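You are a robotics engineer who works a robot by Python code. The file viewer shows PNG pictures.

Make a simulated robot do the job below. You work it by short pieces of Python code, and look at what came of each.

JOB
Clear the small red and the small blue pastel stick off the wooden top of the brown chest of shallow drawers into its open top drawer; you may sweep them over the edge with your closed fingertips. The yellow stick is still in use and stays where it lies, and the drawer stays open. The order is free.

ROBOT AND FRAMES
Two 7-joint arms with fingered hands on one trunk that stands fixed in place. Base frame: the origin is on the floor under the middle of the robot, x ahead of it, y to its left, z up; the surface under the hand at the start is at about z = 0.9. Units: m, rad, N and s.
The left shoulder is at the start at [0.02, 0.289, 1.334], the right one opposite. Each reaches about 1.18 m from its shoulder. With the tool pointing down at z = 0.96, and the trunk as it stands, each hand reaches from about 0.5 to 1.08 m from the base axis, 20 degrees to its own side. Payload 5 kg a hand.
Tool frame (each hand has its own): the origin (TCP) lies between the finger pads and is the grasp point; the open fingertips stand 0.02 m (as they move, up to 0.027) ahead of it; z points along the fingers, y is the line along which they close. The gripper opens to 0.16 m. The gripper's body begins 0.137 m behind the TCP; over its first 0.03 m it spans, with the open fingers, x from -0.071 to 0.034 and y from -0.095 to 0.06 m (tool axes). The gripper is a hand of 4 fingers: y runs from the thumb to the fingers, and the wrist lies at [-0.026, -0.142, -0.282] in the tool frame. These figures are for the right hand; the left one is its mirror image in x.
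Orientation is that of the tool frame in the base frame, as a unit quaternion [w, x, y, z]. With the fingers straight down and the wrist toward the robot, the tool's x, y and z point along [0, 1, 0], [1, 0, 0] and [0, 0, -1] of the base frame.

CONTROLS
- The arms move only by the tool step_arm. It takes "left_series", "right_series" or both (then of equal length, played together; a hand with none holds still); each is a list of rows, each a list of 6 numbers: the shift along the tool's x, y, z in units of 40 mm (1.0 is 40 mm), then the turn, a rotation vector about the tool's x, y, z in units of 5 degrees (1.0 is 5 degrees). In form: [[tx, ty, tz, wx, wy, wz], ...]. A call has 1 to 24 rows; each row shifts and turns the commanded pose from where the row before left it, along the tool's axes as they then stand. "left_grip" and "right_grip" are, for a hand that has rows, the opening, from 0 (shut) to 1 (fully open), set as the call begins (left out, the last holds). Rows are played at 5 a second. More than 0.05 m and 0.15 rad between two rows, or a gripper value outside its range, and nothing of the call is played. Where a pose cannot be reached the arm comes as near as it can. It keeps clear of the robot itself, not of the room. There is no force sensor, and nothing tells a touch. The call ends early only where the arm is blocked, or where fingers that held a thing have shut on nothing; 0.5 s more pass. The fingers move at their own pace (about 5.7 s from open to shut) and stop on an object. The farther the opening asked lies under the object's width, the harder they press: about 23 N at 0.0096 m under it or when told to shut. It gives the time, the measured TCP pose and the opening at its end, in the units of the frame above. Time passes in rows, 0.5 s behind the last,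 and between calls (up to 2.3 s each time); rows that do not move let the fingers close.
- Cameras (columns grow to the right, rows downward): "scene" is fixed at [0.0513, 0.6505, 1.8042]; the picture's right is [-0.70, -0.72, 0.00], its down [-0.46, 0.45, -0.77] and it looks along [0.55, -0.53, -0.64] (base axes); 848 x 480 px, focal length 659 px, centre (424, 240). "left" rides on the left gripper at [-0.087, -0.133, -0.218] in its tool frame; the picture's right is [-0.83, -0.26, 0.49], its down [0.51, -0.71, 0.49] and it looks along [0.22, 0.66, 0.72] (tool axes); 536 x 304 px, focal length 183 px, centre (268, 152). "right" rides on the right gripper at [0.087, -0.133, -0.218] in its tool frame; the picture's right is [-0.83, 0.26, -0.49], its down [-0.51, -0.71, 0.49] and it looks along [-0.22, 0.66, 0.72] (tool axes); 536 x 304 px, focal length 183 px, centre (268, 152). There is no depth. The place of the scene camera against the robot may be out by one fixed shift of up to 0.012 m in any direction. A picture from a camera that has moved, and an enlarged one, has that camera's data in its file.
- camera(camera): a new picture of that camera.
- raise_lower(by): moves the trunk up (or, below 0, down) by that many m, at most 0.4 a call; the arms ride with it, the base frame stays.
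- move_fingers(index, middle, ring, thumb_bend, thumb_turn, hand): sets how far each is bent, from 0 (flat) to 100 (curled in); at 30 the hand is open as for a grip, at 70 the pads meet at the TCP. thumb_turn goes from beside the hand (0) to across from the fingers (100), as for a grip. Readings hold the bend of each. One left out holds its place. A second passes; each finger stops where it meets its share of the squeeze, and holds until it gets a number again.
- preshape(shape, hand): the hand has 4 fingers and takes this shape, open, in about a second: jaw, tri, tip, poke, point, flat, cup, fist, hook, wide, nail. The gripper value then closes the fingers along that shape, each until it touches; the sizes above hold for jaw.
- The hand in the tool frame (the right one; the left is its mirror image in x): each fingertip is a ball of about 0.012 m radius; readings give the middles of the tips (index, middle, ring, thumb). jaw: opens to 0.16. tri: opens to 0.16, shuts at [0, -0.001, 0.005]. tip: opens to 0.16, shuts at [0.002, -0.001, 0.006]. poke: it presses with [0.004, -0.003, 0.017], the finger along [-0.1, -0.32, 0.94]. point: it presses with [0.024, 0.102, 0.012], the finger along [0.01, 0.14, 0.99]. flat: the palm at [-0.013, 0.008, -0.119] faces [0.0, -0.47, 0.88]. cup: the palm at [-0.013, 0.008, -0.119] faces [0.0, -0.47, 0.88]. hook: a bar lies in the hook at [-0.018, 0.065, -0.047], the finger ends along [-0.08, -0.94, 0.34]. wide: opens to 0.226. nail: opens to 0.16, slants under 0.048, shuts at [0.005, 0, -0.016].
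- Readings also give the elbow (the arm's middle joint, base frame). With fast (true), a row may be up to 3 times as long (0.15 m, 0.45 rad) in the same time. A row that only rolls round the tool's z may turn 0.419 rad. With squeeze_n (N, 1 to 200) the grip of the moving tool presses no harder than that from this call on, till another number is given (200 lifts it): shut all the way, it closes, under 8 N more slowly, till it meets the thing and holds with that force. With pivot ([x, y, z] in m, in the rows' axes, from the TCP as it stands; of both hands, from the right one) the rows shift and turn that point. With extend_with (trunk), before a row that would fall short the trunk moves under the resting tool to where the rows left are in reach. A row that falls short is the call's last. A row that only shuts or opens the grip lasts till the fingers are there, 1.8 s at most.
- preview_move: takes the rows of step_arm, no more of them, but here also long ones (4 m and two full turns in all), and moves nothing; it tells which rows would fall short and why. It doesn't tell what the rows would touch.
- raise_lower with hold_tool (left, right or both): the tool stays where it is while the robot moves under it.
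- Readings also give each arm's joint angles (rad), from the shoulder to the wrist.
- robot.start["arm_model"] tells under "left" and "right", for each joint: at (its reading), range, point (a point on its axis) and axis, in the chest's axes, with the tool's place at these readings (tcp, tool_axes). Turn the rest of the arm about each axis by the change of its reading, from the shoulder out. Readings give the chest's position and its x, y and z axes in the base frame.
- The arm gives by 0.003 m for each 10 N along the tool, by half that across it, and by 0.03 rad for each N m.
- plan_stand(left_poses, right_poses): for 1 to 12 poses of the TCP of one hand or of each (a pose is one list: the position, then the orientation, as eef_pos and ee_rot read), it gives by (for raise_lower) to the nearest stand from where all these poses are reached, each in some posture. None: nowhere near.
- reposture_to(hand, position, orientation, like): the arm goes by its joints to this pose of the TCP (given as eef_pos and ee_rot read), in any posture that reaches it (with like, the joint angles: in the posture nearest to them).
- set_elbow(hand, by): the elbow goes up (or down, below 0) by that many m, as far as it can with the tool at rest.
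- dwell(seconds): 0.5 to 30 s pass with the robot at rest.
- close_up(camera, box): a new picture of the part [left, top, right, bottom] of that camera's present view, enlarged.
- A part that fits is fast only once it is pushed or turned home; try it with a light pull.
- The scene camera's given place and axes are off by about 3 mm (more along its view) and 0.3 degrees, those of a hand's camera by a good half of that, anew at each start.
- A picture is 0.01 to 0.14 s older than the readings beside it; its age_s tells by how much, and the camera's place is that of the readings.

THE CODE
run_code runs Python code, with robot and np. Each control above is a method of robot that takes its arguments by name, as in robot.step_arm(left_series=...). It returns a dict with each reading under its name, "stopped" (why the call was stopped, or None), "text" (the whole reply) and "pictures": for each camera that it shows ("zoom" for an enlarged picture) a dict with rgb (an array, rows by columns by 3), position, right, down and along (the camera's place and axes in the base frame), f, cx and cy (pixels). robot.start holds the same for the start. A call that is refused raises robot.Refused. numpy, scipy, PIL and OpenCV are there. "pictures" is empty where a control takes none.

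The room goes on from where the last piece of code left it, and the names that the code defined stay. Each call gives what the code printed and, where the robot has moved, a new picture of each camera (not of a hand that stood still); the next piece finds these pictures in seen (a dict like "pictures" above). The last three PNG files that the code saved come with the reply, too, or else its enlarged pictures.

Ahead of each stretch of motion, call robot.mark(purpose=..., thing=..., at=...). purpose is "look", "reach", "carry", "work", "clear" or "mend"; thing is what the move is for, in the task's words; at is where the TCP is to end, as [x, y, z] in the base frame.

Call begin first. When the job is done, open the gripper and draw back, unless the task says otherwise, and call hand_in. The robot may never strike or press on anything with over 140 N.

Request:
begin()

```text
The code runs in /workdir/runs/start0.
time_s: 0.0
left_eef_pos: [0.7351, 0.2526, 1.0842]
left_ee_rot: [0.0, 0.707, 0.707, -0.001]
left_gripper_width: 0.1597
left_shape: jaw
left_bend: [30.0, 30.0, 30.0, 30.0, 97.0]
left_fingertips: [[-0.0101, 0.0919, 0.0051], [0.0193, 0.0914, 0.0054], [0.048, 0.0916, 0.0004], [-0.0003, -0.0926, 0.0023]]
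left_joint angles: [2.527, -0.021, 0.007, 1.876, 0.007, 0.0, 0.014]
left_elbow: [0.307, 0.2802, 1.6818]
right_eef_pos: [0.7171, -0.3256, 1.073]
right_ee_rot: [-0.002, 0.707, 0.707, 0.0]
right_gripper_width: 0.1595
right_shape: jaw
right_bend: [30.0, 30.0, 30.0, 30.0, 97.0]
right_fingertips: [[0.0116, 0.0908, 0.0042], [-0.0185, 0.0925, 0.0059], [-0.0487, 0.0924, -0.0005], [0.0001, -0.0933, 0.0027]]
right_joint angles: [2.539, 0.129, -0.045, 1.925, -0.082, 0.042, -0.054]
right_elbow: [0.3004, -0.3461, 1.6794]
trunk travel left (down, up): [-0.335, 0.355]
chest position: [0.0099, -0.0006, 1.3317]
chest axes: [[1.0, 0.0, -0.0079], [0.0, 1.0, 0.0005], [0.0079, -0.0005, 1.0]]
at 0 s; pictures: scene, right, left
```

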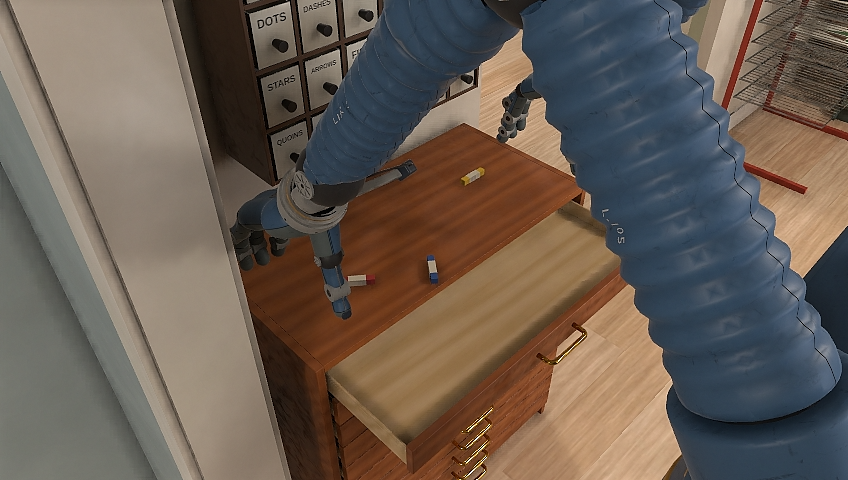

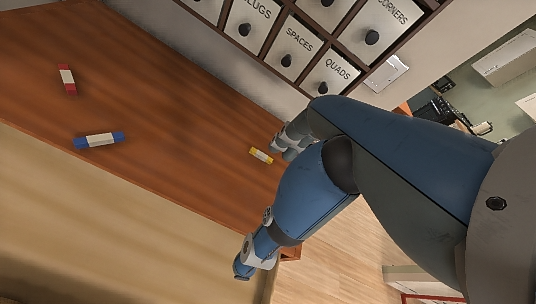

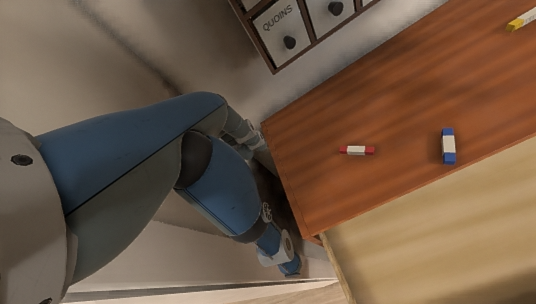

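```python
from PIL import Image
import numpy as np
S=robot.start
print(S.keys())
for k,p in S['pictures'].items():
    print(k,{a:(b if a!='rgb' else b.shape) for a,b in p.items()})
print(S['arm_model'])
z1=robot.close_up(camera='scene',box=[320,220,480,320])
z2=robot.close_up(camera='left',box=[320,100,480,200])
z3=robot.close_up(camera='right',box=[30,50,170,170])
for z in (z1,z2,z3):
    print({a:(b if a!='rgb' else b.shape) for a,b in z['pictures']['zoom'].items()})
```

```text
dict_keys(['stopped', 'text', 'time_s', 'left_eef_pos', 'left_ee_rot', 'left_gripper_width', 'left_shape', 'left_bend', 'left_fingertips', 'left_joint angles', 'left_elbow', 'right_eef_pos', 'right_ee_rot', 'right_gripper_width', 'right_shape', 'right_bend', 'right_fingertips', 'right_joint angles', 'right_elbow', 'trunk travel left (down, up)', 'chest position', 'chest axes', 'pictures', 'arm_model'])
scene {'position': array([0.0513, 0.6505, 1.8042]), 'right': array([-0.697 , -0.7171,  0.    ]), 'down': array([-0.4615,  0.4485, -0.7655]), 'along': array([ 0.5489, -0.5335, -0.6435]), 'f': 659.4, 'cx': 424.0, 'cy': 240.0, 'age_s': 0.115, 'rgb': (480, 848, 3)}
right {'position': array([ 0.5847, -0.2381,  1.2912]), 'right': array([ 0.2589, -0.8352,  0.4852]), 'down': array([-0.7102, -0.5051, -0.4904]), 'along': array([ 0.6546, -0.2176, -0.7239]), 'f': 182.6, 'cx': 268.0, 'cy': 152.0, 'age_s': 0.111, 'rgb': (304, 536, 3)}
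left {'position': array([0.6049, 0.1657, 1.3031]), 'right': array([-0.2589, -0.835 , -0.4855]), 'down': array([-0.7105,  0.5052, -0.4898]), 'along': array([ 0.6543,  0.2182, -0.724 ]), 'f': 182.6, 'cx': 268.0, 'cy': 152.0, 'age_s': 0.127, 'rgb': (304, 536, 3)}
{'left': {'at': [2.52776, -0.02007, 0.00628, 1.87536, 0.0075, 0.00017, 0.01344], 'range': [[-1.15192, 2.96706], [-0.40143, 2.56563], [-2.56563, 2.56563], [0.03491, 2.51327], [-2.86234, 2.86234], [-2.00713, 2.00713], [-3.00197, 3.00197]], 'point': [[0.0095, 0.209, 0.0009], [0.0095, 0.2898, 0.0009], [0.0859, 0.2872, 0.1111], [0.2926, 0.2808, 0.3486], [0.401, 0.28, 0.2655], [0.5731, 0.2799, 0.0438], [0.6068, 0.2799, 0.0004]], 'axis': [[0.0, -1.0, 0.0005], [-0.8219, 0.0003, 0.5696], [-0.5695, 0.0196, -0.8218], [0.0166, 0.9998, 0.0124], [-0.6132, 0.0004, 0.7899], [-0.0107, -0.9999, -0.0078], [-0.6134, 0.0004, 0.7898]], 'slides': [False, False, False, False, False, False, False], 'tcp': [0.7196, 0.2534, -0.236], 'tool_axes': [[0.0, 1.0, -0.0005], [0.9999, 0.0, 0.0146], [0.0146, -0.0005, -0.9999]]}, 'right': {'at': [2.53893, 0.12881, -0.0452, 1.9251, -0.08151, 0.04171, -0.0548], 'range': [[-1.15192, 2.96706], [-0.40143, 2.56563], [-2.56563, 2.56563], [0.03491, 2.51327], [-2.86234, 2.86234], [-2.00713, 2.00713], [-3.00197, 3.00197]], 'point': [[0.0095, -0.2075, 0.0011], [0.0095, -0.2883, 0.0012], [0.084, -0.3055, 0.1114], [0.2865, -0.3471, 0.349], [0.3911, -0.3515, 0.2613], [0.554, -0.3509, 0.0326], [0.5877, -0.351, -0.0108]], 'axis': [[0.0, -1.0, 0.0005], [0.8282, -0.0003, -0.5604], [0.5557, -0.128, 0.8215], [0.1093, 0.9908, 0.0804], [0.5801, 0.0021, -0.8145], [-0.0432, -0.9985, -0.0334], [0.6135, -0.0002, -0.7897]], 'slides': [False, False, False, False, False, False, False], 'tcp': [0.7005, -0.3246, -0.2472], 'tool_axes':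 [[0.0, 1.0, -0.0002], [0.9999, 0.0, 0.0147], [0.0147, -0.0002, -0.9999]]}}
{'position': array([0.0513, 0.6505, 1.8042]), 'right': array([-0.697 , -0.7171,  0.    ]), 'down': array([-0.4615,  0.4485, -0.7655]), 'along': array([ 0.5489, -0.5335, -0.6435]), 'f': 3165.1, 'cx': 539.2, 'cy': 96.0, 'age_s': 0.115, 'rgb': (480, 848, 3)}
{'position': array([0.6049, 0.1657, 1.3031]), 'right': array([-0.2589, -0.835 , -0.4855]), 'down': array([-0.7105,  0.5052, -0.4898]), 'along': array([ 0.6543,  0.2182, -0.724 ]), 'f': 555.2, 'cx': -133.3, 'cy': 158.1, 'age_s': 0.127, 'rgb': (304, 536, 3)}
{'position': array([ 0.5847, -0.2381,  1.2912]), 'right': array([ 0.2589, -0.8352,  0.4852]), 'down': array([-0.7102, -0.5051, -0.4904]), 'along': array([ 0.6546, -0.2176, -0.7239]), 'f': 462.7, 'cx': 678.9, 'cy': 258.4, 'age_s': 0.111, 'rgb': (304, 536, 3)}
at 0 s; pictures: 002_zoom.png, 003_zoom.png, 004_zoom.png
```

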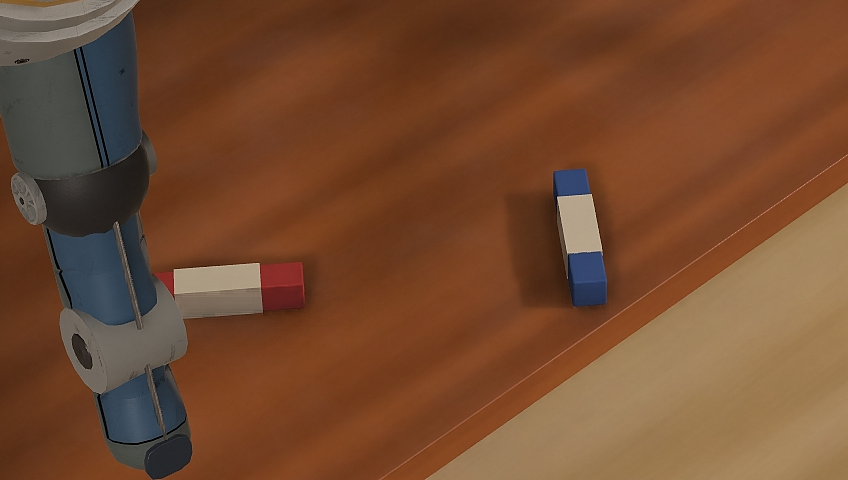

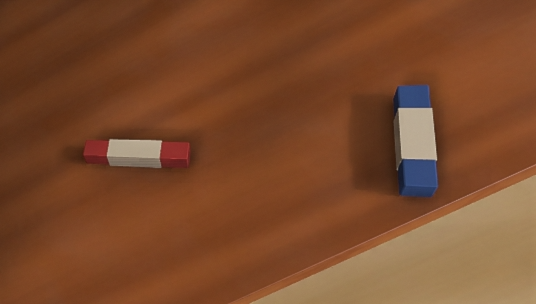

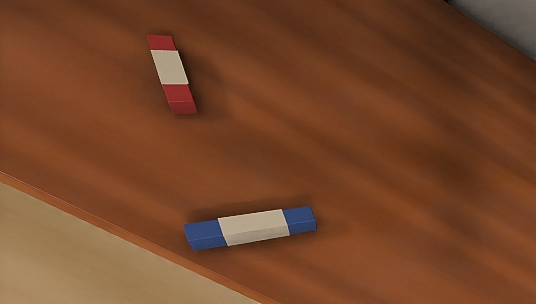

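```python
def ray(p,u,v):
    d=p['along']+p['right']*(u-p['cx'])/p['f']+p['down']*(v-p['cy'])/p['f']
    return np.array(p['position']),d/np.linalg.norm(d)
def tri(*obs):
    A=np.zeros((3,3));b=np.zeros(3);R=[]
    for p,u,v in obs:
        o,d=ray(p,u,v);M=np.eye(3)-np.outer(d,d);A+=M;b+=M@o;R.append((o,M))
    x=np.linalg.solve(A,b)
    return x.round(4),[round(float(np.linalg.norm(M@(x-o))),4) for o,M in R]
def onz(p,u,v,z):
    o,d=ray(p,u,v);return (o+d*(z-o[2])/d[2]).round(4)
def proj(p,x):
    d=np.array(x)-p['position'];w=d@p['along']
    return np.array([p['cx']+p['f']*(d@p['right'])/w,p['cy']+p['f']*(d@p['down'])/w])
a,b,c=[z['pictures']['zoom'] for z in (z1,z2,z3)]
P=S['pictures']
print('blue top near L',tri((a,573,283),(b,403,186),(c,184,225)))
print('blue top near R',tri((a,606,281),(b,437,185),(c,189,241)))
print('blue top far L',tri((a,554,171),(b,397,86),(c,311,207)))
print('blue top far R',tri((a,585,169),(b,429,85),(c,316,220)))
print('red top right far',tri((a,303,262),(b,190,142),(c,188,85)))
print('red sleeve',tri((a,260,263),(b,161,141),(c,188,84)),tri((a,262,287),(b,160,156),(c,163,84)))
print('red sleeve2',tri((a,174,268),(b,110,139),(c,177,51)),tri((a,174,292),(b,107,153),(c,151,50)))
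print('red top end',tri((a,303,262),(b,190,142),(c,193,101)),tri((a,304,285),(b,189,157),(c,168,101)))
print('top corner front left',tri((P['scene'],325,369),(P['left'],303,238)))
print('top corner back right', tri((P['scene'],464,123),(P['right'],284,123)))
for n,uv in dict(fl=(325,369),fr=(585,190),br=(464,123),yl=(473,177),dl=(408,443),dl2=(329,375)).items():
    print(n,onz(P['scene'],*uv,0.9))
z4=robot.close_up(camera='scene',box=[290,340,490,480])
z5=robot.close_up(camera='left',box=[250,180,420,304])
z6=robot.close_up(camera='scene',box=[440,140,660,300])
```

```text
blue top near L (array([ 0.72  , -0.0153,  0.9123]), [0.0027, 0.0031, 0.001])
blue top near R (array([ 0.7119, -0.0263,  0.9127]), [0.0031, 0.0037, 0.0013])
blue top far L (array([ 0.7749, -0.0583,  0.9126]), [0.0027, 0.0032, 0.001])
blue top far R (array([ 0.7662, -0.0686,  0.9134]), [0.0027, 0.0028, 0.0008])
red top right far (array([0.8047, 0.0584, 0.9217]), [0.0068, 0.0018, 0.0055])
red sleeve (array([0.8176, 0.0691, 0.9141]), [0.0028, 0.0037, 0.0011]) (array([0.807 , 0.077 , 0.9139]), [0.0034, 0.0042, 0.0012])
red sleeve2 (array([0.8392, 0.0963, 0.9146]), [0.0025, 0.0038, 0.0014]) (array([0.8287, 0.1048, 0.9147]), [0.003, 0.0047, 0.0019])
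red top end (array([0.8063, 0.0554, 0.9139]), [0.0031, 0.0037, 0.001]) (array([0.7961, 0.0634, 0.914 ]), [0.0035, 0.0041, 0.0012])
top corner front left (array([0.6983, 0.2717, 0.9072]), [0.0098, 0.0098])
top corner back right (array([ 0.9248, -0.3283,  1.0408]), [0.0075, 0.0075])
fl [0.6933 0.2651 0.9   ]
fr [ 0.6903 -0.4964  0.9   ]
br [ 1.0995 -0.5189  0.9   ]
yl [ 0.9093 -0.3477  0.9   ]
dl [0.4871 0.2617 0.9   ]
dl2 [0.6782 0.2682 0.9   ]
at 0 s; pictures: 005_zoom.png, 006_zoom.png, 007_zoom.png
```

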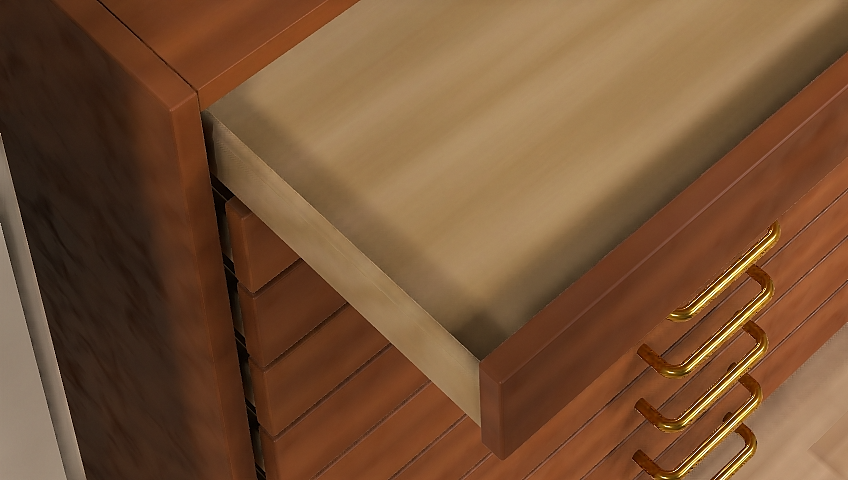

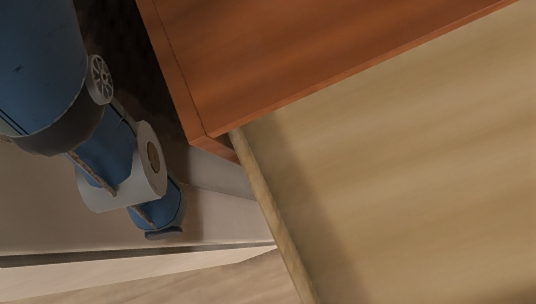

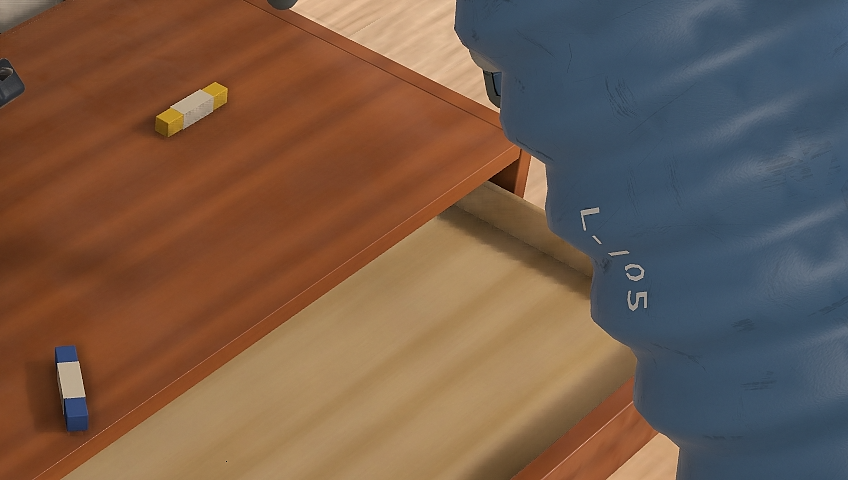

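```python
zb=robot.close_up(camera='left',box=[418,120,478,172])['pictures']['zoom']
zc=robot.close_up(camera='right',box=[62,118,132,162])['pictures']['zoom']
zb2=robot.close_up(camera='left',box=[325,128,390,172])['pictures']['zoom']
zc2=robot.close_up(camera='right',box=[38,56,100,104])['pictures']['zoom']
im=np.vstack([np.hstack([zb['rgb'],zc['rgb']]),np.hstack([zb2['rgb'],zc2['rgb']])])
Image.fromarray(im).save('m.png')
obs=[((573,283),(403,186),(184,225)),((606,281),(437,185),(189,241)),((554,171),(397,86),(311,207)),((585,169),(429,85),(316,220)),
((260,263),(161,141),(188,84)),((262,287),(160,156),(163,84)),((174,268),(110,139),(177,51)),((174,292),(107,153),(151,50)),((303,262),(190,142),(193,101)),((304,285),(189,157),(168,101))]
for oa,ob,oc in obs:
    x,r=tri((b,*ob),(c,*oc))
    o,d=ray(a,*oa)
    print(x,r,((np.eye(3)-np.outer(d,d))@(x-o)).round(4))
```

```text
[ 0.7212 -0.0145  0.9126] [0.0018, 0.0018] [0.0035 0.002  0.0011]
[ 0.713  -0.0258  0.9142] [0.0023, 0.0023] [0.0041 0.001  0.0023]
[ 0.7761 -0.0576  0.9129] [0.002, 0.002] [0.0034 0.0018 0.0013]
[ 0.7672 -0.0681  0.9145] [0.0015, 0.0015] [0.0035 0.001  0.002 ]
[0.8189 0.0696 0.9147] [0.0024, 0.0024] [0.0035 0.0013 0.0021]
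[0.8079 0.0771 0.9157] [0.0026, 0.0026] [0.004  0.0002 0.0032]
[0.8401 0.0965 0.9155] [0.0025, 0.0025] [0.003  0.0005 0.0023]
[0.8293 0.1046 0.9166] [0.0032, 0.0032] [ 0.0034 -0.0005  0.0033]
[0.8073 0.0556 0.9152] [0.0022, 0.0022] [0.0037 0.0005 0.0028]
[0.7967 0.0632 0.9165] [0.0024, 0.0024] [ 0.004  -0.0008  0.0038]
at 0 s; pictures: m.png
```

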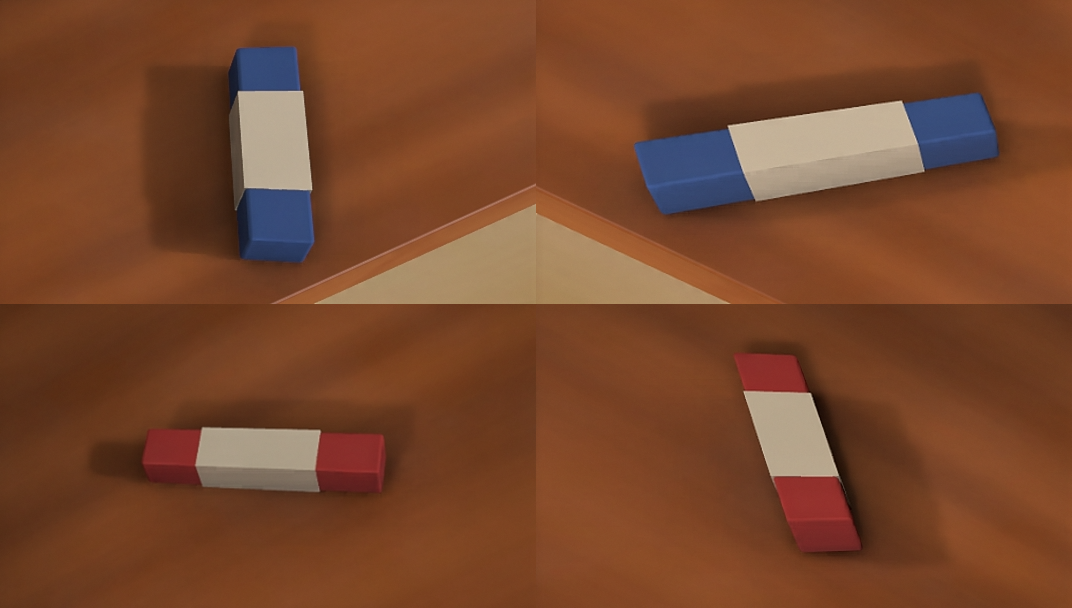

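```python
off=np.array([0.0036,0.0008,0.0024])
def sh(p):
    q=dict(p);q['position']=p['position']+off;return q
sc=sh(P['scene']);A=sh(a);A4=sh(z4['pictures']['zoom']);A6=sh(z6['pictures']['zoom']);B5=z5['pictures']['zoom']
print('knob QUOINS',tri((sc,295,157),(P['left'],289,42)))
print('cab corner',tri((sc,276,187),(P['left'],274,73)))
print('edge L',onz(b,230,303,.9005),onz(b,535,165,.9005),onz(B5,207,136,.9005))
print('edge R',onz(c,0,172,.9005),onz(c,280,303,.9005))
print('edge S',onz(A,380,479,.9005),onz(A,847,155,.9005),onz(A4,197,93,.9005),onz(A6,518,146,.9005))
print('blue bottom corner',tri((zb,305,262),(zc,665-536,214)),'top',tri((zb,313,240),(zc,651-536,186)))
print('blue top corners',tri((zb,249,239),(zc,636-536,144)),tri((zb,238,48),(zc,980-536,93)),tri((zb,297,47),(zc,996-536,130)))
print('red end',tri((zb2,384,435-304),(zc2,851-536,518-304)),tri((zb2,384,473-304),(zc2,789-536,520-304)),'bottom',tri((zb2,382,492-304),(zc2,803-536,551-304)))
print('red far end',tri((zb2,148,430-304),(zc2,796-536,356-304)),tri((zb2,143,462-304),(zc2,735-536,354-304)))
def ony(p,u,v,y):
    o,d=ray(p,u,v);return (o+d*(y-o[1])/d[1]).round(4)
print('drawer side top',tri((A4,210,110),(B5,240,129)))
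for uv in [(500,384),(503,460),(481,361)]: print('front',ony(A4,*uv,0.25))
for uv in [(203,112),(217,177),(480,368),(480,425)]: print('side',ony(A4,*uv,0.245))
for uv in [(490,181),(457,204),(590,280),(590,250)]: print('right side',ony(A6,*uv,-0.465))
print('yellow',onz(A6,192,102,0.914))
from scipy.spatial.transform import Rotation as Rot
z7=robot.close_up(camera='scene',box=[200,120,420,330])
z8=robot.close_up(camera='scene',box=[470,70,570,150])
z9=robot.close_up(camera='left',box=[200,0,420,180])
```

```text
knob QUOINS (array([0.9598, 0.1041, 1.1401]), [0.0005, 0.0005])
cab corner (array([0.9528, 0.1567, 1.1067]), [0.0034, 0.0034])
edge L [0.708  0.0981 0.9005] [ 0.7071 -0.0734  0.9005] [0.7075 0.2631 0.9005]
edge R [0.7031 0.0822 0.9005] [ 0.7039 -0.0891  0.9005]
edge S [0.705  0.1058 0.9005] [ 0.7058 -0.1682  0.9005] [0.703  0.2641 0.9005] [ 0.7044 -0.4963  0.9005]
blue bottom corner (array([ 0.7125, -0.0259,  0.9009]), [0.0016, 0.0016]) top (array([ 0.7131, -0.0257,  0.9141]), [0.0019, 0.0019])
blue top corners (array([ 0.7211, -0.0149,  0.9132]), [0.002, 0.002]) (array([ 0.7754, -0.0575,  0.9141]), [0.0018, 0.0018]) (array([ 0.7672, -0.0681,  0.9143]), [0.0014, 0.0014])
red end (array([0.8075, 0.0558, 0.9147]), [0.0018, 0.0018]) (array([0.7964, 0.0634, 0.9151]), [0.0015, 0.0015]) bottom (array([0.7974, 0.064 , 0.9013]), [0.0019, 0.0019])
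red far end (array([0.8507, 0.1108, 0.9139]), [0.0022, 0.0022]) (array([0.8399, 0.1184, 0.9145]), [0.0024, 0.0024])
drawer side top (array([0.7162, 0.2453, 0.8567]), [0.0046, 0.0046])
front [0.4952 0.25   0.8582]
front [0.4942 0.25   0.7927]
front [0.5082 0.25   0.8628]
side [0.7319 0.245  0.8427]
side [0.7275 0.245  0.7906]
side [0.5148 0.245  0.8441]
side [0.5161 0.245  0.7924]
right side [ 0.7051 -0.465   0.8821]
right side [ 0.7309 -0.465   0.8455]
right side [ 0.6044 -0.465   0.8413]
right side [ 0.6099 -0.465   0.8676]
yellow [ 0.9109 -0.3428  0.914 ]
at 0 s; pictures: 012_zoom.png, 013_zoom.png, 014_zoom.png
```

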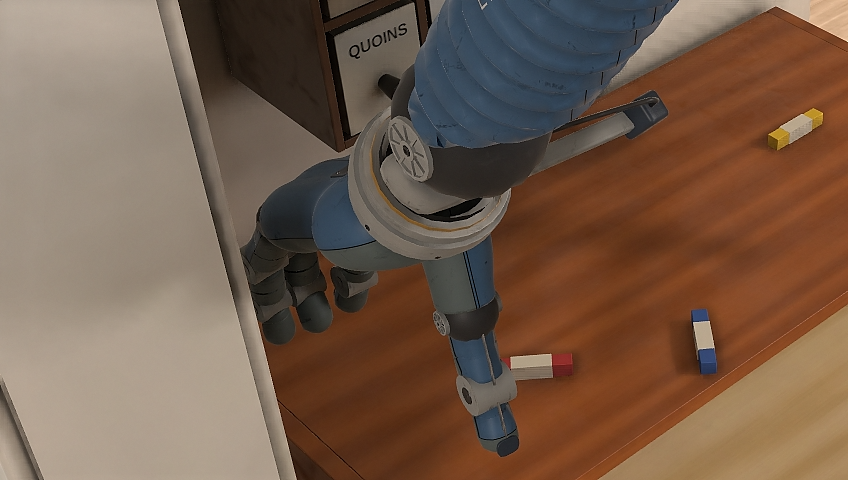

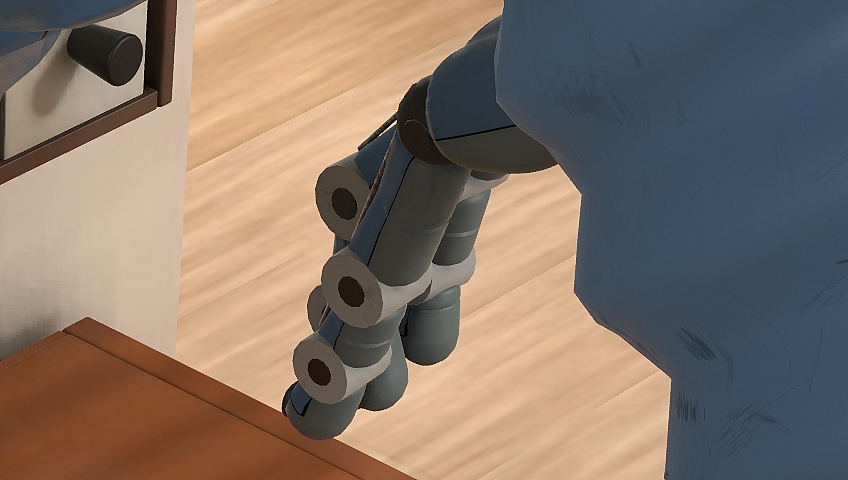

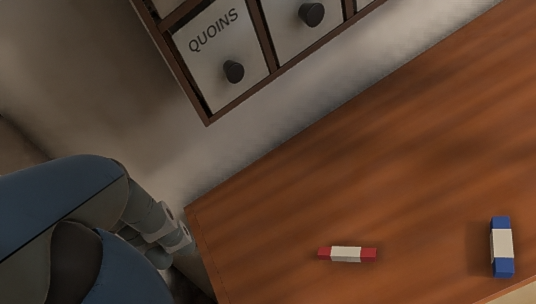

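```python
def Rq(q): return Rot.from_quat([q[1],q[2],q[3],q[0]])
R0=Rot.from_matrix(np.array([[0,1,0],[1,0,0],[0,0,-1.]]).T)
def ori(yaw,beta=0,gamma=0):
    d=np.array([beta,gamma,1.]);d/=np.linalg.norm(d)   # tool direction that points straight down
    ax=np.cross(d,[0,0,1]);s=np.linalg.norm(ax)
    T=Rot.from_rotvec(ax/s*np.arcsin(s)) if s>1e-9 else Rot.identity()
    return Rot.from_euler('z',yaw,degrees=True)*R0*T
def rows(p,R,poses):
    out=[]
    for p2,R2 in poses:
        out.append([float(v) for v in np.r_[R.inv().apply(np.array(p2)-p)/0.04,(R.inv()*R2).as_rotvec()/np.radians(5)]])
        p,R=np.array(p2),R2
    return out
def cur(r): return np.array(r['left_eef_pos']),Rq(r['left_ee_rot'])
def slerp(Ra,Rb,s): return Ra*Rot.from_rotvec((Ra.inv()*Rb).as_rotvec()*s)
def ease(t): return t*t*(3-2*t)
tips=np.array([[-0.011,0.012,0.006],[0.019,0.012,0.006],[0.048,0.013,0],[0,-0.014,0.005]])
ZT=0.901
def pusher(cxy,ang,pair,gap,clear,beta,gamma):
    # hand pose that puts the two tips of pair behind the stick (centre cxy, axis angle ang), on the far side
    w=ori(0,beta,gamma).apply(tips);d=w[pair[1]]-w[pair[0]]
    yaw=ang-np.degrees(np.arctan2(d[1],d[0]))
    R=ori(yaw,beta,gamma);w=R.apply(tips)
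    n=np.array([-np.sin(np.radians(ang)),np.cos(np.radians(ang))]);n=n if n[0]<0 else -n
    mid=np.array(cxy)-n*(0.012+0.0068+gap)
    p=np.r_[mid-(w[pair[0],:2]+w[pair[1],:2])/2,ZT+clear+0.012-w[:,2].min()]
    return p,R,yaw
red=np.array([0.8236,0.0871]);blue=np.array([0.7442,-0.0415])
K=[pusher(red,51.8,(3,2),0.018,0.033,.14,-.12),pusher(red,51.8,(3,2),0.01,0.003,.14,-.12),pusher([0.685,0.11],86,(3,2),0,0.003,.14,-.12),
   pusher(blue,-38,(3,0),0.018,0.033,-.03,-.03),pusher(blue,-38,(3,0),0.01,0.003,-.03,-.03),pusher([0.685,-0.08],-75,(3,0),0.0,0.003,-.03,-.03)]
for p,R,y in K: print(p.round(4),round(y,1),(p+R.apply(tips)).round(4).tolist())
p,R=cur(S)
print(robot.preview_move(left_series=rows(p,R,[k[:2] for k in K]))['text'])
```

```text
[0.8487 0.0412 0.9531] -9.4 [[0.8592, 0.0277, 0.9501], [0.8643, 0.057, 0.946], [0.8696, 0.0861, 0.948], [0.8354, 0.0426, 0.9465]]
[0.8424 0.0462 0.9231] -9.4 [[0.8529, 0.0327, 0.9201], [0.858, 0.0619, 0.916], [0.8633, 0.091, 0.918], [0.8291, 0.0476, 0.9165]]
[0.7136 0.0874 0.9231] 24.8 [[0.7298, 0.0821, 0.9201], [0.7176, 0.1092, 0.916], [0.7057, 0.1363, 0.918], [0.7018, 0.0811, 0.9165]]
[ 0.7691 -0.0076  0.952 ] -15.1 [[0.778, -0.0212, 0.946], [0.7858, 0.0078, 0.9469], [0.7941, 0.0354, 0.9538], [0.7557, -0.0038, 0.9465]]
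[ 0.7641 -0.0139  0.922 ] -15.1 [[0.7731, -0.0275, 0.916], [0.7809, 0.0015, 0.9169], [0.7892, 0.029, 0.9238], [0.7508, -0.0101, 0.9165]]
[ 0.7079 -0.0725  0.922 ] -52.1 [[0.7068, -0.0888, 0.916], [0.7305, -0.0704, 0.9169], [0.7537, -0.0533, 0.9238], [0.6995, -0.0615, 0.9165]]
every row is in reach
left fingertips at the last pose, as now bent (base frame): [[0.756, -0.151, 0.921], [0.78, -0.133, 0.921], [0.803, -0.116, 0.928], [0.652, 0.001, 0.918]]
at 0 s; pictures: scene
```

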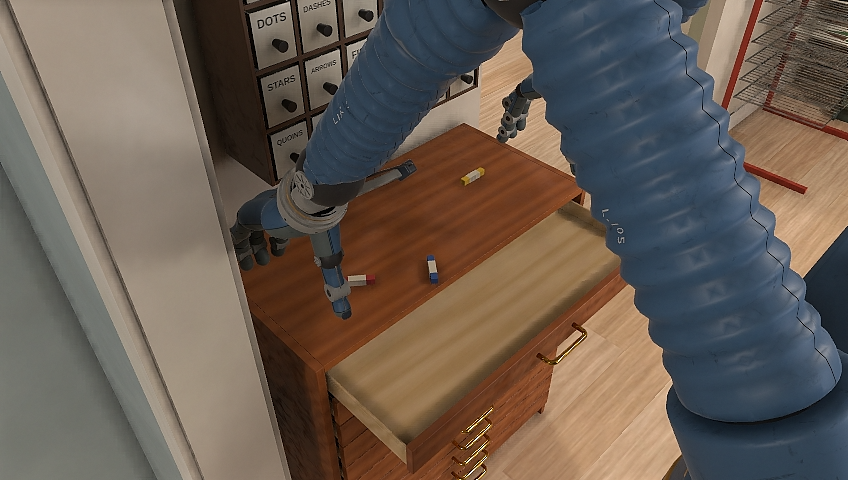

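```python
p,R=cur(S);p1,R1,_=K[0]
N=24
poses=[]
for i in range(1,N+1):
    s=ease(i/N)
    q=p+(p1-p)*s;q[2]=p[2]+(p1[2]-p[2])*s**1.4
    poses.append((q,slerp(R,R1,s)))
robot.mark(purpose='reach',thing='red pastel stick',at=[float(v) for v in K[1][0]])
r=robot.step_arm(left_series=rows(p,R,poses),left_grip=0.0,squeeze_n=12)
print(r['text'])
def show(r):
    p,R=cur(r);print('tcp',p,'tips',(p+R.apply(np.array(r['left_fingertips']))).round(4).tolist())
show(r)
```

```text
time_s: 6.4
left_eef_pos: [0.8494, 0.0423, 0.955]
left_ee_rot: [0.089, 0.759, 0.645, -0.014]
left_gripper_width: 0.0
left_shape: jaw
left_bend: [70.0, 71.0, 71.0, 71.0, 100.0]
left_fingertips: [[-0.0108, 0.0079, 0.0061], [0.0193, 0.007, 0.0055], [0.0488, 0.0097, -0.0006], [-0.0005, -0.0121, 0.0041]]
left_joint angles: [2.107, -0.14, 0.192, 1.47, 0.024, 0.145, 0.037]
left_elbow: [0.4165, 0.2198, 1.5307]
right_eef_pos: [0.717, -0.3259, 1.0731]
right_ee_rot: [-0.002, 0.707, 0.707, 0.0]
right_gripper_width: 0.1595
right_shape: jaw
right_bend: [30.0, 30.0, 30.0, 30.0, 97.0]
right_fingertips: [[0.0116, 0.0908, 0.0042], [-0.0185, 0.0925, 0.0059], [-0.0487, 0.0924, -0.0005], [0.0001, -0.0933, 0.0027]]
right_joint angles: [2.541, 0.127, -0.045, 1.929, -0.08, 0.042, -0.054]
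right_elbow: [0.3012, -0.347, 1.6804]
left joints allow a turn about the tool's z of: [1.571, -0.175]
trunk travel left (down, up): [-0.335, 0.355]
chest position: [0.0125, -0.0017, 1.3324]
chest axes: [[1.0, 0.0, -0.0085], [0.0, 1.0, 0.0015], [0.0085, -0.0015, 1.0]]
tcp [0.8494 0.0423 0.955 ] tips [[0.8559, 0.0296, 0.9514], [0.86, 0.0592, 0.9478], [0.867, 0.0886, 0.9501], [0.8378, 0.043, 0.9496]]
at 6 s; pictures: scene, left
```

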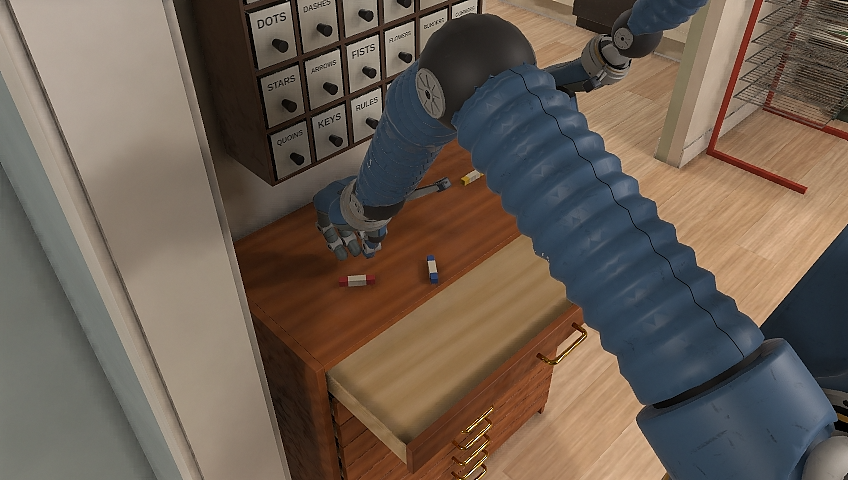

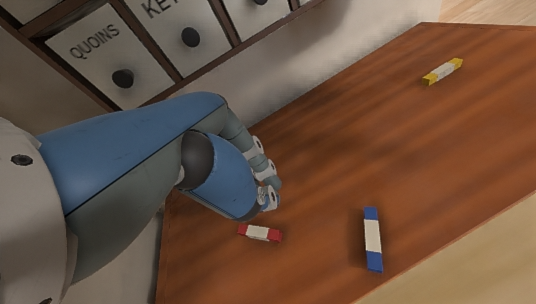

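```python
import cv2
def overlay(z,pts,rad=0.012,name=None):
    im=np.ascontiguousarray(z['rgb']).copy()
    for x in pts:
        u=proj(z,x);w=(np.array(x)-z['position'])@z['along']
        cv2.circle(im,(int(round(u[0])),int(round(u[1]))),max(2,int(rad*z['f']/w)),(0,255,0),1)
    return im
rs=robot.close_up(camera='scene',box=[290,200,440,300]);zs=sh(rs['pictures']['zoom'])
zl=robot.close_up(camera='left',box=[200,160,330,255])['pictures']['zoom']
zl2=robot.close_up(camera='left',box=[320,198,430,282])['pictures']['zoom']
p,R=cur(r);W=p+R.apply(np.array(r['left_fingertips']))
redc=[[0.8075,0.0558,0.9145],[0.7964,0.0634,0.9145],[0.8507,0.1108,0.9145],[0.8399,0.1184,0.9145]]
bluec=[[0.7131,-0.0257,0.914],[0.7211,-0.0149,0.914],[0.7754,-0.0575,0.914],[0.7672,-0.0681,0.914]]
Image.fromarray(overlay(zs,W)).save('a.png')
Image.fromarray(np.hstack([overlay(zl,redc,0.0005),overlay(zl2,bluec,0.0005)])).resize((1608,456)).save('b.png')
print(rs['text'])
```

```text
4.80 times; it has an f, cx and cy of its own
at 6 s; pictures: a.png, b.png
```

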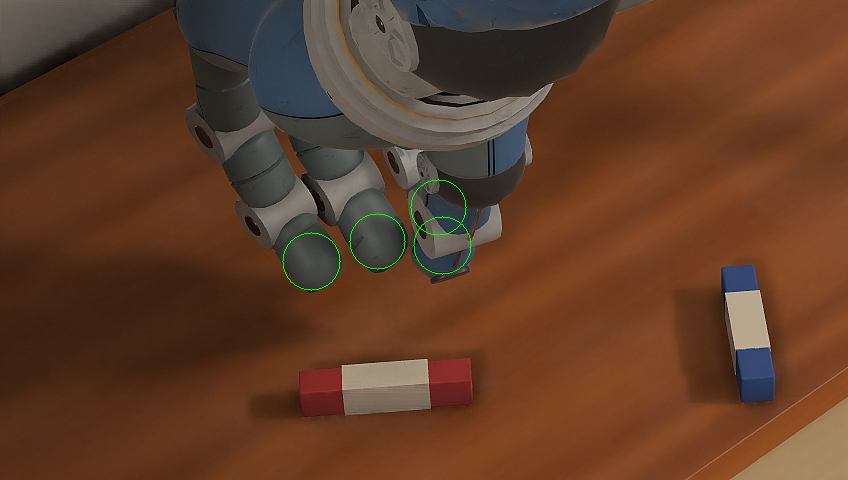

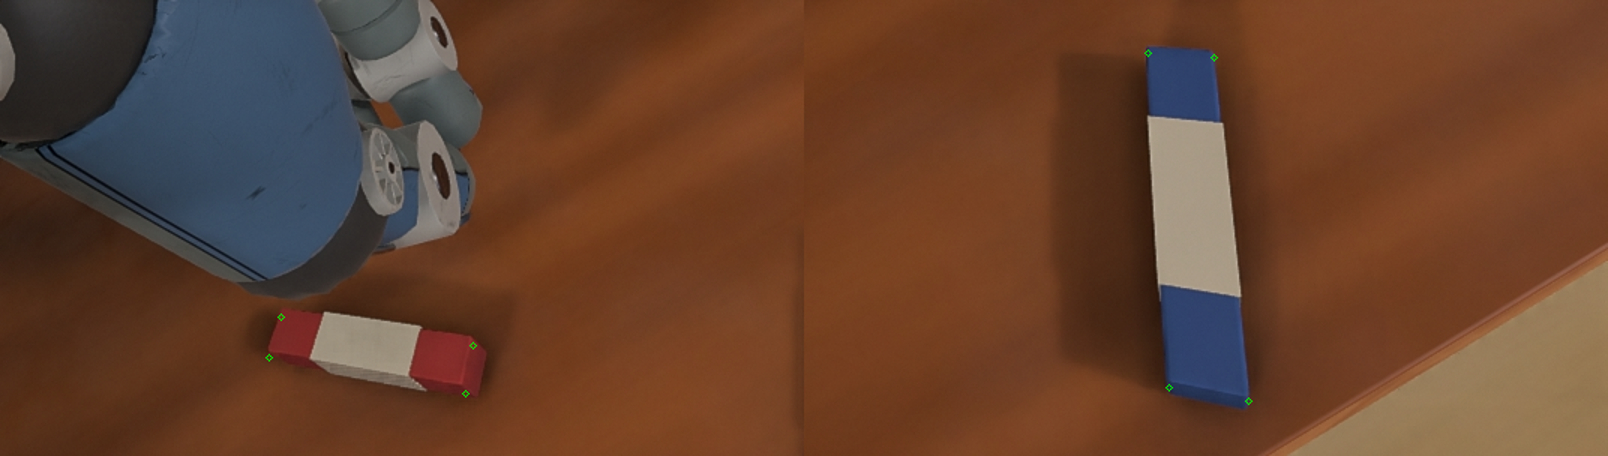

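```python
tips=np.array([[-0.0108,0.008,0.006],[0.0193,0.0075,0.0057],[0.0485,0.0097,-0.0003],[-0.0003,-0.012,0.0045]])
p,R=cur(r);p[2]-=0.0008
pa,Ra,_=pusher(red,57,(3,2),0.013,0.003,.14,-.12)
down=[]
for i in range(1,6):
    s=ease(i/5);down.append((p+(pa-p)*s,slerp(R,Ra,s)))
def bez(P,t):
    P=[np.array(x,float) for x in P]
    while len(P)>1: P=[(1-t)*u+t*v for u,v in zip(P,P[1:])]
    return P[0]
def trap(t,a=0.2):
    v=1/(1-a)
    return v*t*t/(2*a) if t<a else (1-v*(1-t)**2/(2*a) if t>1-a else v*(t-a/2))
n=np.array([-np.sin(np.radians(57)),np.cos(np.radians(57))])
c0=red-n*0.013
sw=[]
N=20
for i in range(1,N+1):
    s=trap(i/N)
    cxy=bez([c0,c0+n*0.04,[0.74,0.115],[0.682,0.116]],s)
    ang=57+27*ease(np.clip((s-0.08)/0.72,0,1))
    sw.append(pusher(cxy,ang,(3,2),0,0.003,.14,-.12)[:2])
pv=robot.preview_move(left_series=rows(p,R,[down[-1]]+sw))
print(pv['text'])
if 'every row is in reach' in pv['text']:
    r=robot.step_arm(left_series=rows(p,R,down));show(r);print(r['stopped'],pa)
    if r['stopped'] is None:
        robot.mark(purpose='work',thing='red pastel stick',at=[float(v) for v in sw[-1][0]])
        r=robot.step_arm(left_series=rows(pa,Ra,sw));print(r['text']);show(r);print(sw[-1][0])
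```

```text
every row is in reach
left fingertips at the last pose, as now bent (base frame): [[0.72, 0.083, 0.92], [0.711, 0.111, 0.916], [0.703, 0.14, 0.918], [0.698, 0.087, 0.918]]
tcp [0.8465 0.0457 0.9236] tips [[0.8529, 0.033, 0.92], [0.8573, 0.0625, 0.9164], [0.8646, 0.0918, 0.9187], [0.835, 0.0465, 0.9182]]
None [0.84706659 0.04641761 0.92337763]
time_s: 12.4
left_eef_pos: [0.7074, 0.0903, 0.9242]
left_ee_rot: [0.092, 0.591, 0.801, 0.008]
left_gripper_width: 0.0
left_shape: jaw
left_bend: [70.0, 71.0, 71.0, 70.0, 100.0]
left_fingertips: [[-0.0108, 0.0088, 0.0058], [0.02, 0.0068, 0.0058], [0.0488, 0.0097, -0.0006], [0.0008, -0.0115, 0.0044]]
left_joint angles: [2.238, -0.269, 0.236, 1.932, 0.723, 0.569, -0.084]
left_elbow: [0.3784, 0.1619, 1.5762]
right_eef_pos: [0.7171, -0.3258, 1.0732]
right_ee_rot: [-0.002, 0.707, 0.707, 0.0]
right_gripper_width: 0.1595
right_shape: jaw
right_bend: [30.0, 30.0, 30.0, 30.0, 97.0]
right_fingertips: [[0.0116, 0.0908, 0.0042], [-0.0185, 0.0925, 0.0059], [-0.0487, 0.0924, -0.0005], [0.0001, -0.0933, 0.0027]]
right_joint angles: [2.539, 0.127, -0.044, 1.925, -0.08, 0.04, -0.054]
right_elbow: [0.2968, -0.346, 1.6762]
left joints allow a turn about the tool's z of: [4.189, -5.411]
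trunk travel left (down, up): [-0.335, 0.355]
chest position: [0.0108, -0.0016, 1.332]
chest axes: [[1.0, 0.0, -0.0078], [0.0, 1.0, 0.0016], [0.0078, -0.0016, 1.0]]
tcp [0.7074 0.0903 0.9242] tips [[0.7197, 0.0821, 0.9211], [0.7091, 0.1108, 0.9166], [0.7026, 0.1396, 0.9192], [0.697, 0.0872, 0.9184]]
[0.70844952 0.09176421 0.92337763]
at 12 s; pictures: scene, left
```

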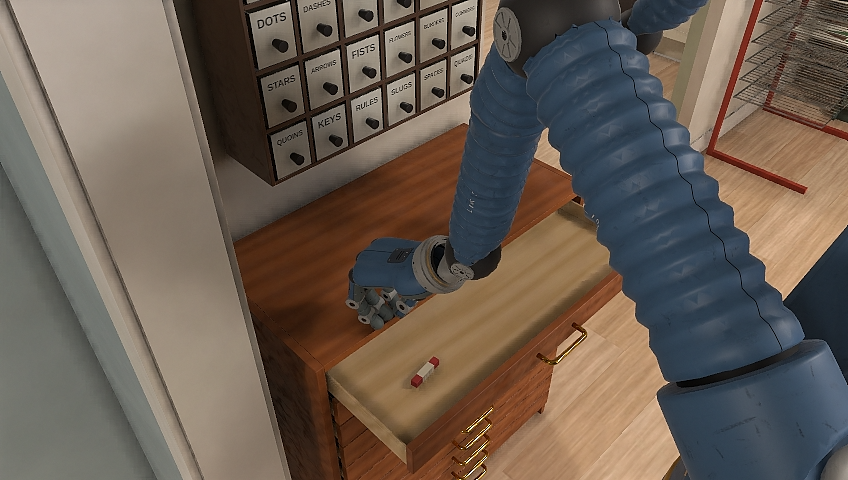

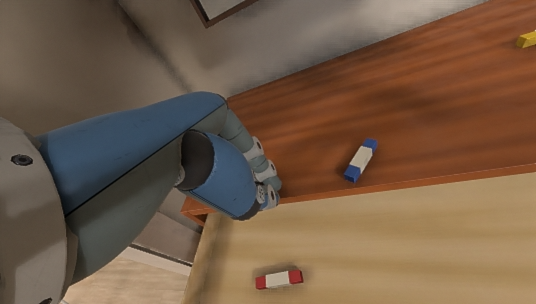

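```python
tips=np.array([[-0.0108,0.0084,0.006],[0.0196,0.007,0.0057],[0.0487,0.0097,-0.0005],[0.0,-0.0118,0.0043]])
p,R=cur(r)
axb=lambda a:np.array([np.cos(np.radians(a)),np.sin(np.radians(a))])
bias=0.002
pb,Rb,yb=pusher(blue+bias*axb(-38),-38,(3,0),0.011,0.003,-.03,-.04)
go=[]
for i in range(1,11):
    s=ease(i/10);q=p+(pb-p)*s;q[2]+=0.008*np.sin(np.pi*i/10)
    go.append((q,slerp(R,Rb,s)))
robot.mark(purpose='reach',thing='blue pastel stick',at=[float(v) for v in pb])
r=robot.step_arm(left_series=rows(p,R,go));print(r['text']);show(r);print(pb,yb)
zs=sh(robot.close_up(camera='scene',box=[350,220,490,310])['pictures']['zoom'])
zl=robot.close_up(camera='left',box=[220,150,350,245])['pictures']['zoom']
```

```text
time_s: 15.4
left_eef_pos: [0.77, -0.0154, 0.9228]
left_ee_rot: [0.005, 0.765, 0.644, 0.021]
left_gripper_width: 0.0
left_shape: jaw
left_bend: [70.0, 71.0, 71.0, 70.0, 100.0]
left_fingertips: [[-0.0099, 0.0092, 0.0053], [0.0198, 0.0083, 0.0064], [0.0488, 0.0097, -0.0006], [0.0008, -0.0115, 0.0044]]
left_joint angles: [2.121, -0.215, 0.36, 1.569, 1.101, 0.335, -1.072]
left_elbow: [0.4069, 0.1838, 1.5334]
right_eef_pos: [0.7171, -0.3261, 1.0732]
right_ee_rot: [-0.002, 0.707, 0.707, 0.0]
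right_gripper_width: 0.1595
right_shape: jaw
right_bend: [30.0, 30.0, 30.0, 30.0, 97.0]
right_fingertips: [[0.0116, 0.0908, 0.0042], [-0.0185, 0.0925, 0.0059], [-0.0487, 0.0924, -0.0005], [0.0001, -0.0933, 0.0027]]
right_joint angles: [2.541, 0.126, -0.045, 1.927, -0.08, 0.04, -0.054]
right_elbow: [0.2981, -0.3509, 1.6801]
left joints allow a turn about the tool's z of: [1.92, -1.745]
trunk travel left (down, up): [-0.335, 0.355]
chest position: [0.0111, -0.0022, 1.3324]
chest axes: [[1.0, 0.0, -0.0083], [0.0001, 1.0, 0.002], [0.0083, -0.002, 1.0]]
tcp [ 0.77   -0.0154  0.9228] tips [[0.7776, -0.0266, 0.9176], [0.7818, 0.0028, 0.9172], [0.7878, 0.031, 0.925], [0.759, -0.0126, 0.918]]
[ 0.76650294 -0.01434606  0.92198053] -10.033512421098191
at 15 s; pictures: scene, left, 027_zoom.png, 028_zoom.png
```

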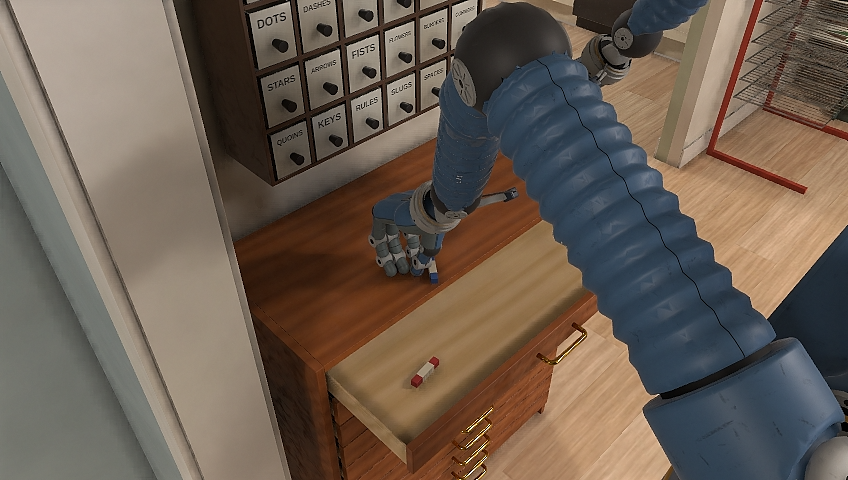

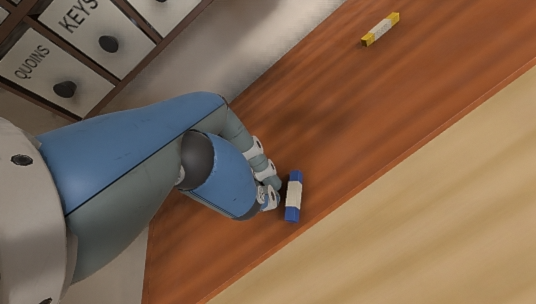

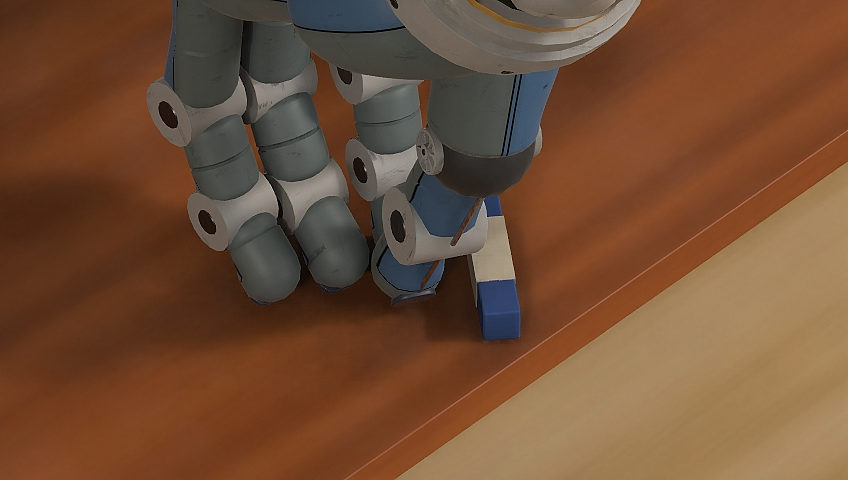

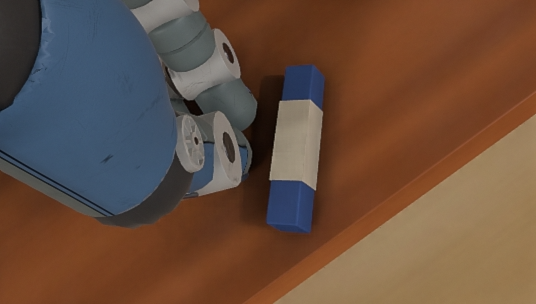

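```python
pS,RS=cur(S);cl=P['left']
Mc=lambda z:Rot.from_matrix(np.array([z['right'],z['down'],z['along']]).T)
Rtc=RS.inv()*Mc(cl);ptc=RS.inv().apply(cl['position']-pS)
def pose_from(z):
    R=Mc(z)*Rtc.inv();return z['position']-R.apply(ptc),R
for z in (zl,seen['left']):
    p,R=pose_from(z);print(p.round(4),np.degrees((Rb.inv()*R).as_rotvec()).round(2))
cs=np.array([onz(zl,*uv,0.914) for uv in [(286,66),(312,64),(266,222),(297,225)]]);print(cs,cs.mean(0))
bc=cs.mean(0)[:2]
W=p+R.apply(tips)
print('along',(W[:,:2]-bc)@axb(-38),'behind',(W[:,:2]-bc)@axb(52),W[:,2])
nb=-axb(52)
c0=blue+bias*axb(-38)-nb*0.011
# straight, then an arc that turns the stick parallel to the edge, then straight over it
L1,rho,a0,a1,L3=0.014,0.05,38,78,0.03
L2=rho*np.radians(a1-a0);LT=L1+L2+L3
ss=np.linspace(0,LT,400)
an=a0+(a1-a0)*np.clip((ss-L1)/L2,0,1)
from scipy.ndimage import gaussian_filter1d
an=gaussian_filter1d(an,18,mode='nearest')
path=c0+np.cumsum(np.c_[-np.sin(np.radians(an)),-np.cos(np.radians(an))],0)*(ss[1])
sw2=[];N=17
for i in range(1,N+1):
    k=int(round(trap(i/N)*399))
    sw2.append(pusher(path[k],-an[k],(3,0),0,0.003,-.03,-.04)[:2]);print(path[k].round(3),round(an[k],1),sw2[-1][0].round(4))
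print(np.array(rows(p,R,sw2)).round(2))
print(robot.preview_move(left_series=rows(p,R,sw2))['text'])
```

```text
[ 0.7672 -0.0144  0.9216] [ 0.24 -0.21 -0.11]
[ 0.7672 -0.0144  0.9216] [ 0.24 -0.21 -0.11]
[[ 0.7788 -0.0587  0.914 ]
 [ 0.7707 -0.0688  0.914 ]
 [ 0.7239 -0.0155  0.914 ]
 [ 0.7151 -0.0262  0.914 ]] [ 0.747125 -0.0423    0.914   ]
along [ 0.01127137 -0.00428549 -0.01572807 -0.01166308] behind [0.02906526 0.05520148 0.08188251 0.02902733] [0.91560722 0.91665201 0.92370395 0.91686396]
[ 0.752 -0.035] 38.0 [ 0.7659 -0.0151  0.922 ]
[ 0.75  -0.037] 38.0 [ 0.7643 -0.0172  0.922 ]
[ 0.748 -0.04 ] 38.1 [ 0.7617 -0.0206  0.922 ]
[ 0.744 -0.045] 39.2 [ 0.7586 -0.0252  0.922 ]
[ 0.74  -0.049] 44.1 [ 0.7563 -0.0309  0.922 ]
[ 0.736 -0.053] 50.5 [ 0.754  -0.0367  0.922 ]
[ 0.731 -0.056] 57.1 [ 0.7511 -0.0423  0.922 ]
[ 0.726 -0.059] 63.9 [ 0.7475 -0.0476  0.922 ]
[ 0.721 -0.061] 70.4 [ 0.7434 -0.0523  0.922 ]
[ 0.715 -0.063] 76.0 [ 0.7385 -0.0562  0.922 ]
[ 0.71  -0.064] 77.9 [ 0.7331 -0.0582  0.922 ]
[ 0.704 -0.066] 78.0 [ 0.7275 -0.0595  0.922 ]
[ 0.698 -0.067] 78.0 [ 0.7217 -0.0607  0.922 ]
[ 0.693 -0.068] 78.0 [ 0.7163 -0.0619  0.922 ]
[ 0.689 -0.069] 78.0 [ 0.712  -0.0628  0.922 ]
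[ 0.686 -0.069] 78.0 [ 0.7095 -0.0633  0.922 ]
[ 0.685 -0.07 ] 78.0 [ 0.7087 -0.0635  0.922 ]
[[-0.02 -0.03 -0.01 -0.05  0.04  0.02]
 [-0.06 -0.03 -0.   -0.   -0.    0.  ]
 [-0.1  -0.05 -0.   -0.   -0.    0.01]
 [-0.13 -0.05 -0.01 -0.01 -0.01  0.23]
 [-0.15 -0.03 -0.01 -0.03 -0.04  0.97]
 [-0.15 -0.01 -0.01 -0.04 -0.05  1.29]
 [-0.16 -0.01 -0.01 -0.04 -0.05  1.31]
 [-0.16 -0.01 -0.01 -0.04 -0.05  1.36]
 [-0.16 -0.01 -0.01 -0.04 -0.05  1.3 ]
 [-0.15 -0.02 -0.01 -0.03 -0.04  1.11]
 [-0.13 -0.05 -0.01 -0.01 -0.02  0.38]
 [-0.13 -0.07 -0.01 -0.   -0.    0.03]
 [-0.13 -0.07 -0.01 -0.   -0.    0.  ]
 [-0.12 -0.06 -0.01  0.    0.    0.  ]
 [-0.1  -0.05 -0.    0.    0.    0.  ]
 [-0.06 -0.03 -0.    0.    0.    0.  ]
 [-0.02 -0.01 -0.    0.    0.    0.  ]]
every row is in reach
left fingertips at the last pose, as now bent (base frame): [[0.708, -0.076, 0.916], [0.73, -0.056, 0.917], [0.753, -0.038, 0.924], [0.703, -0.054, 0.917]]
at 15 s; pictures: scene
```

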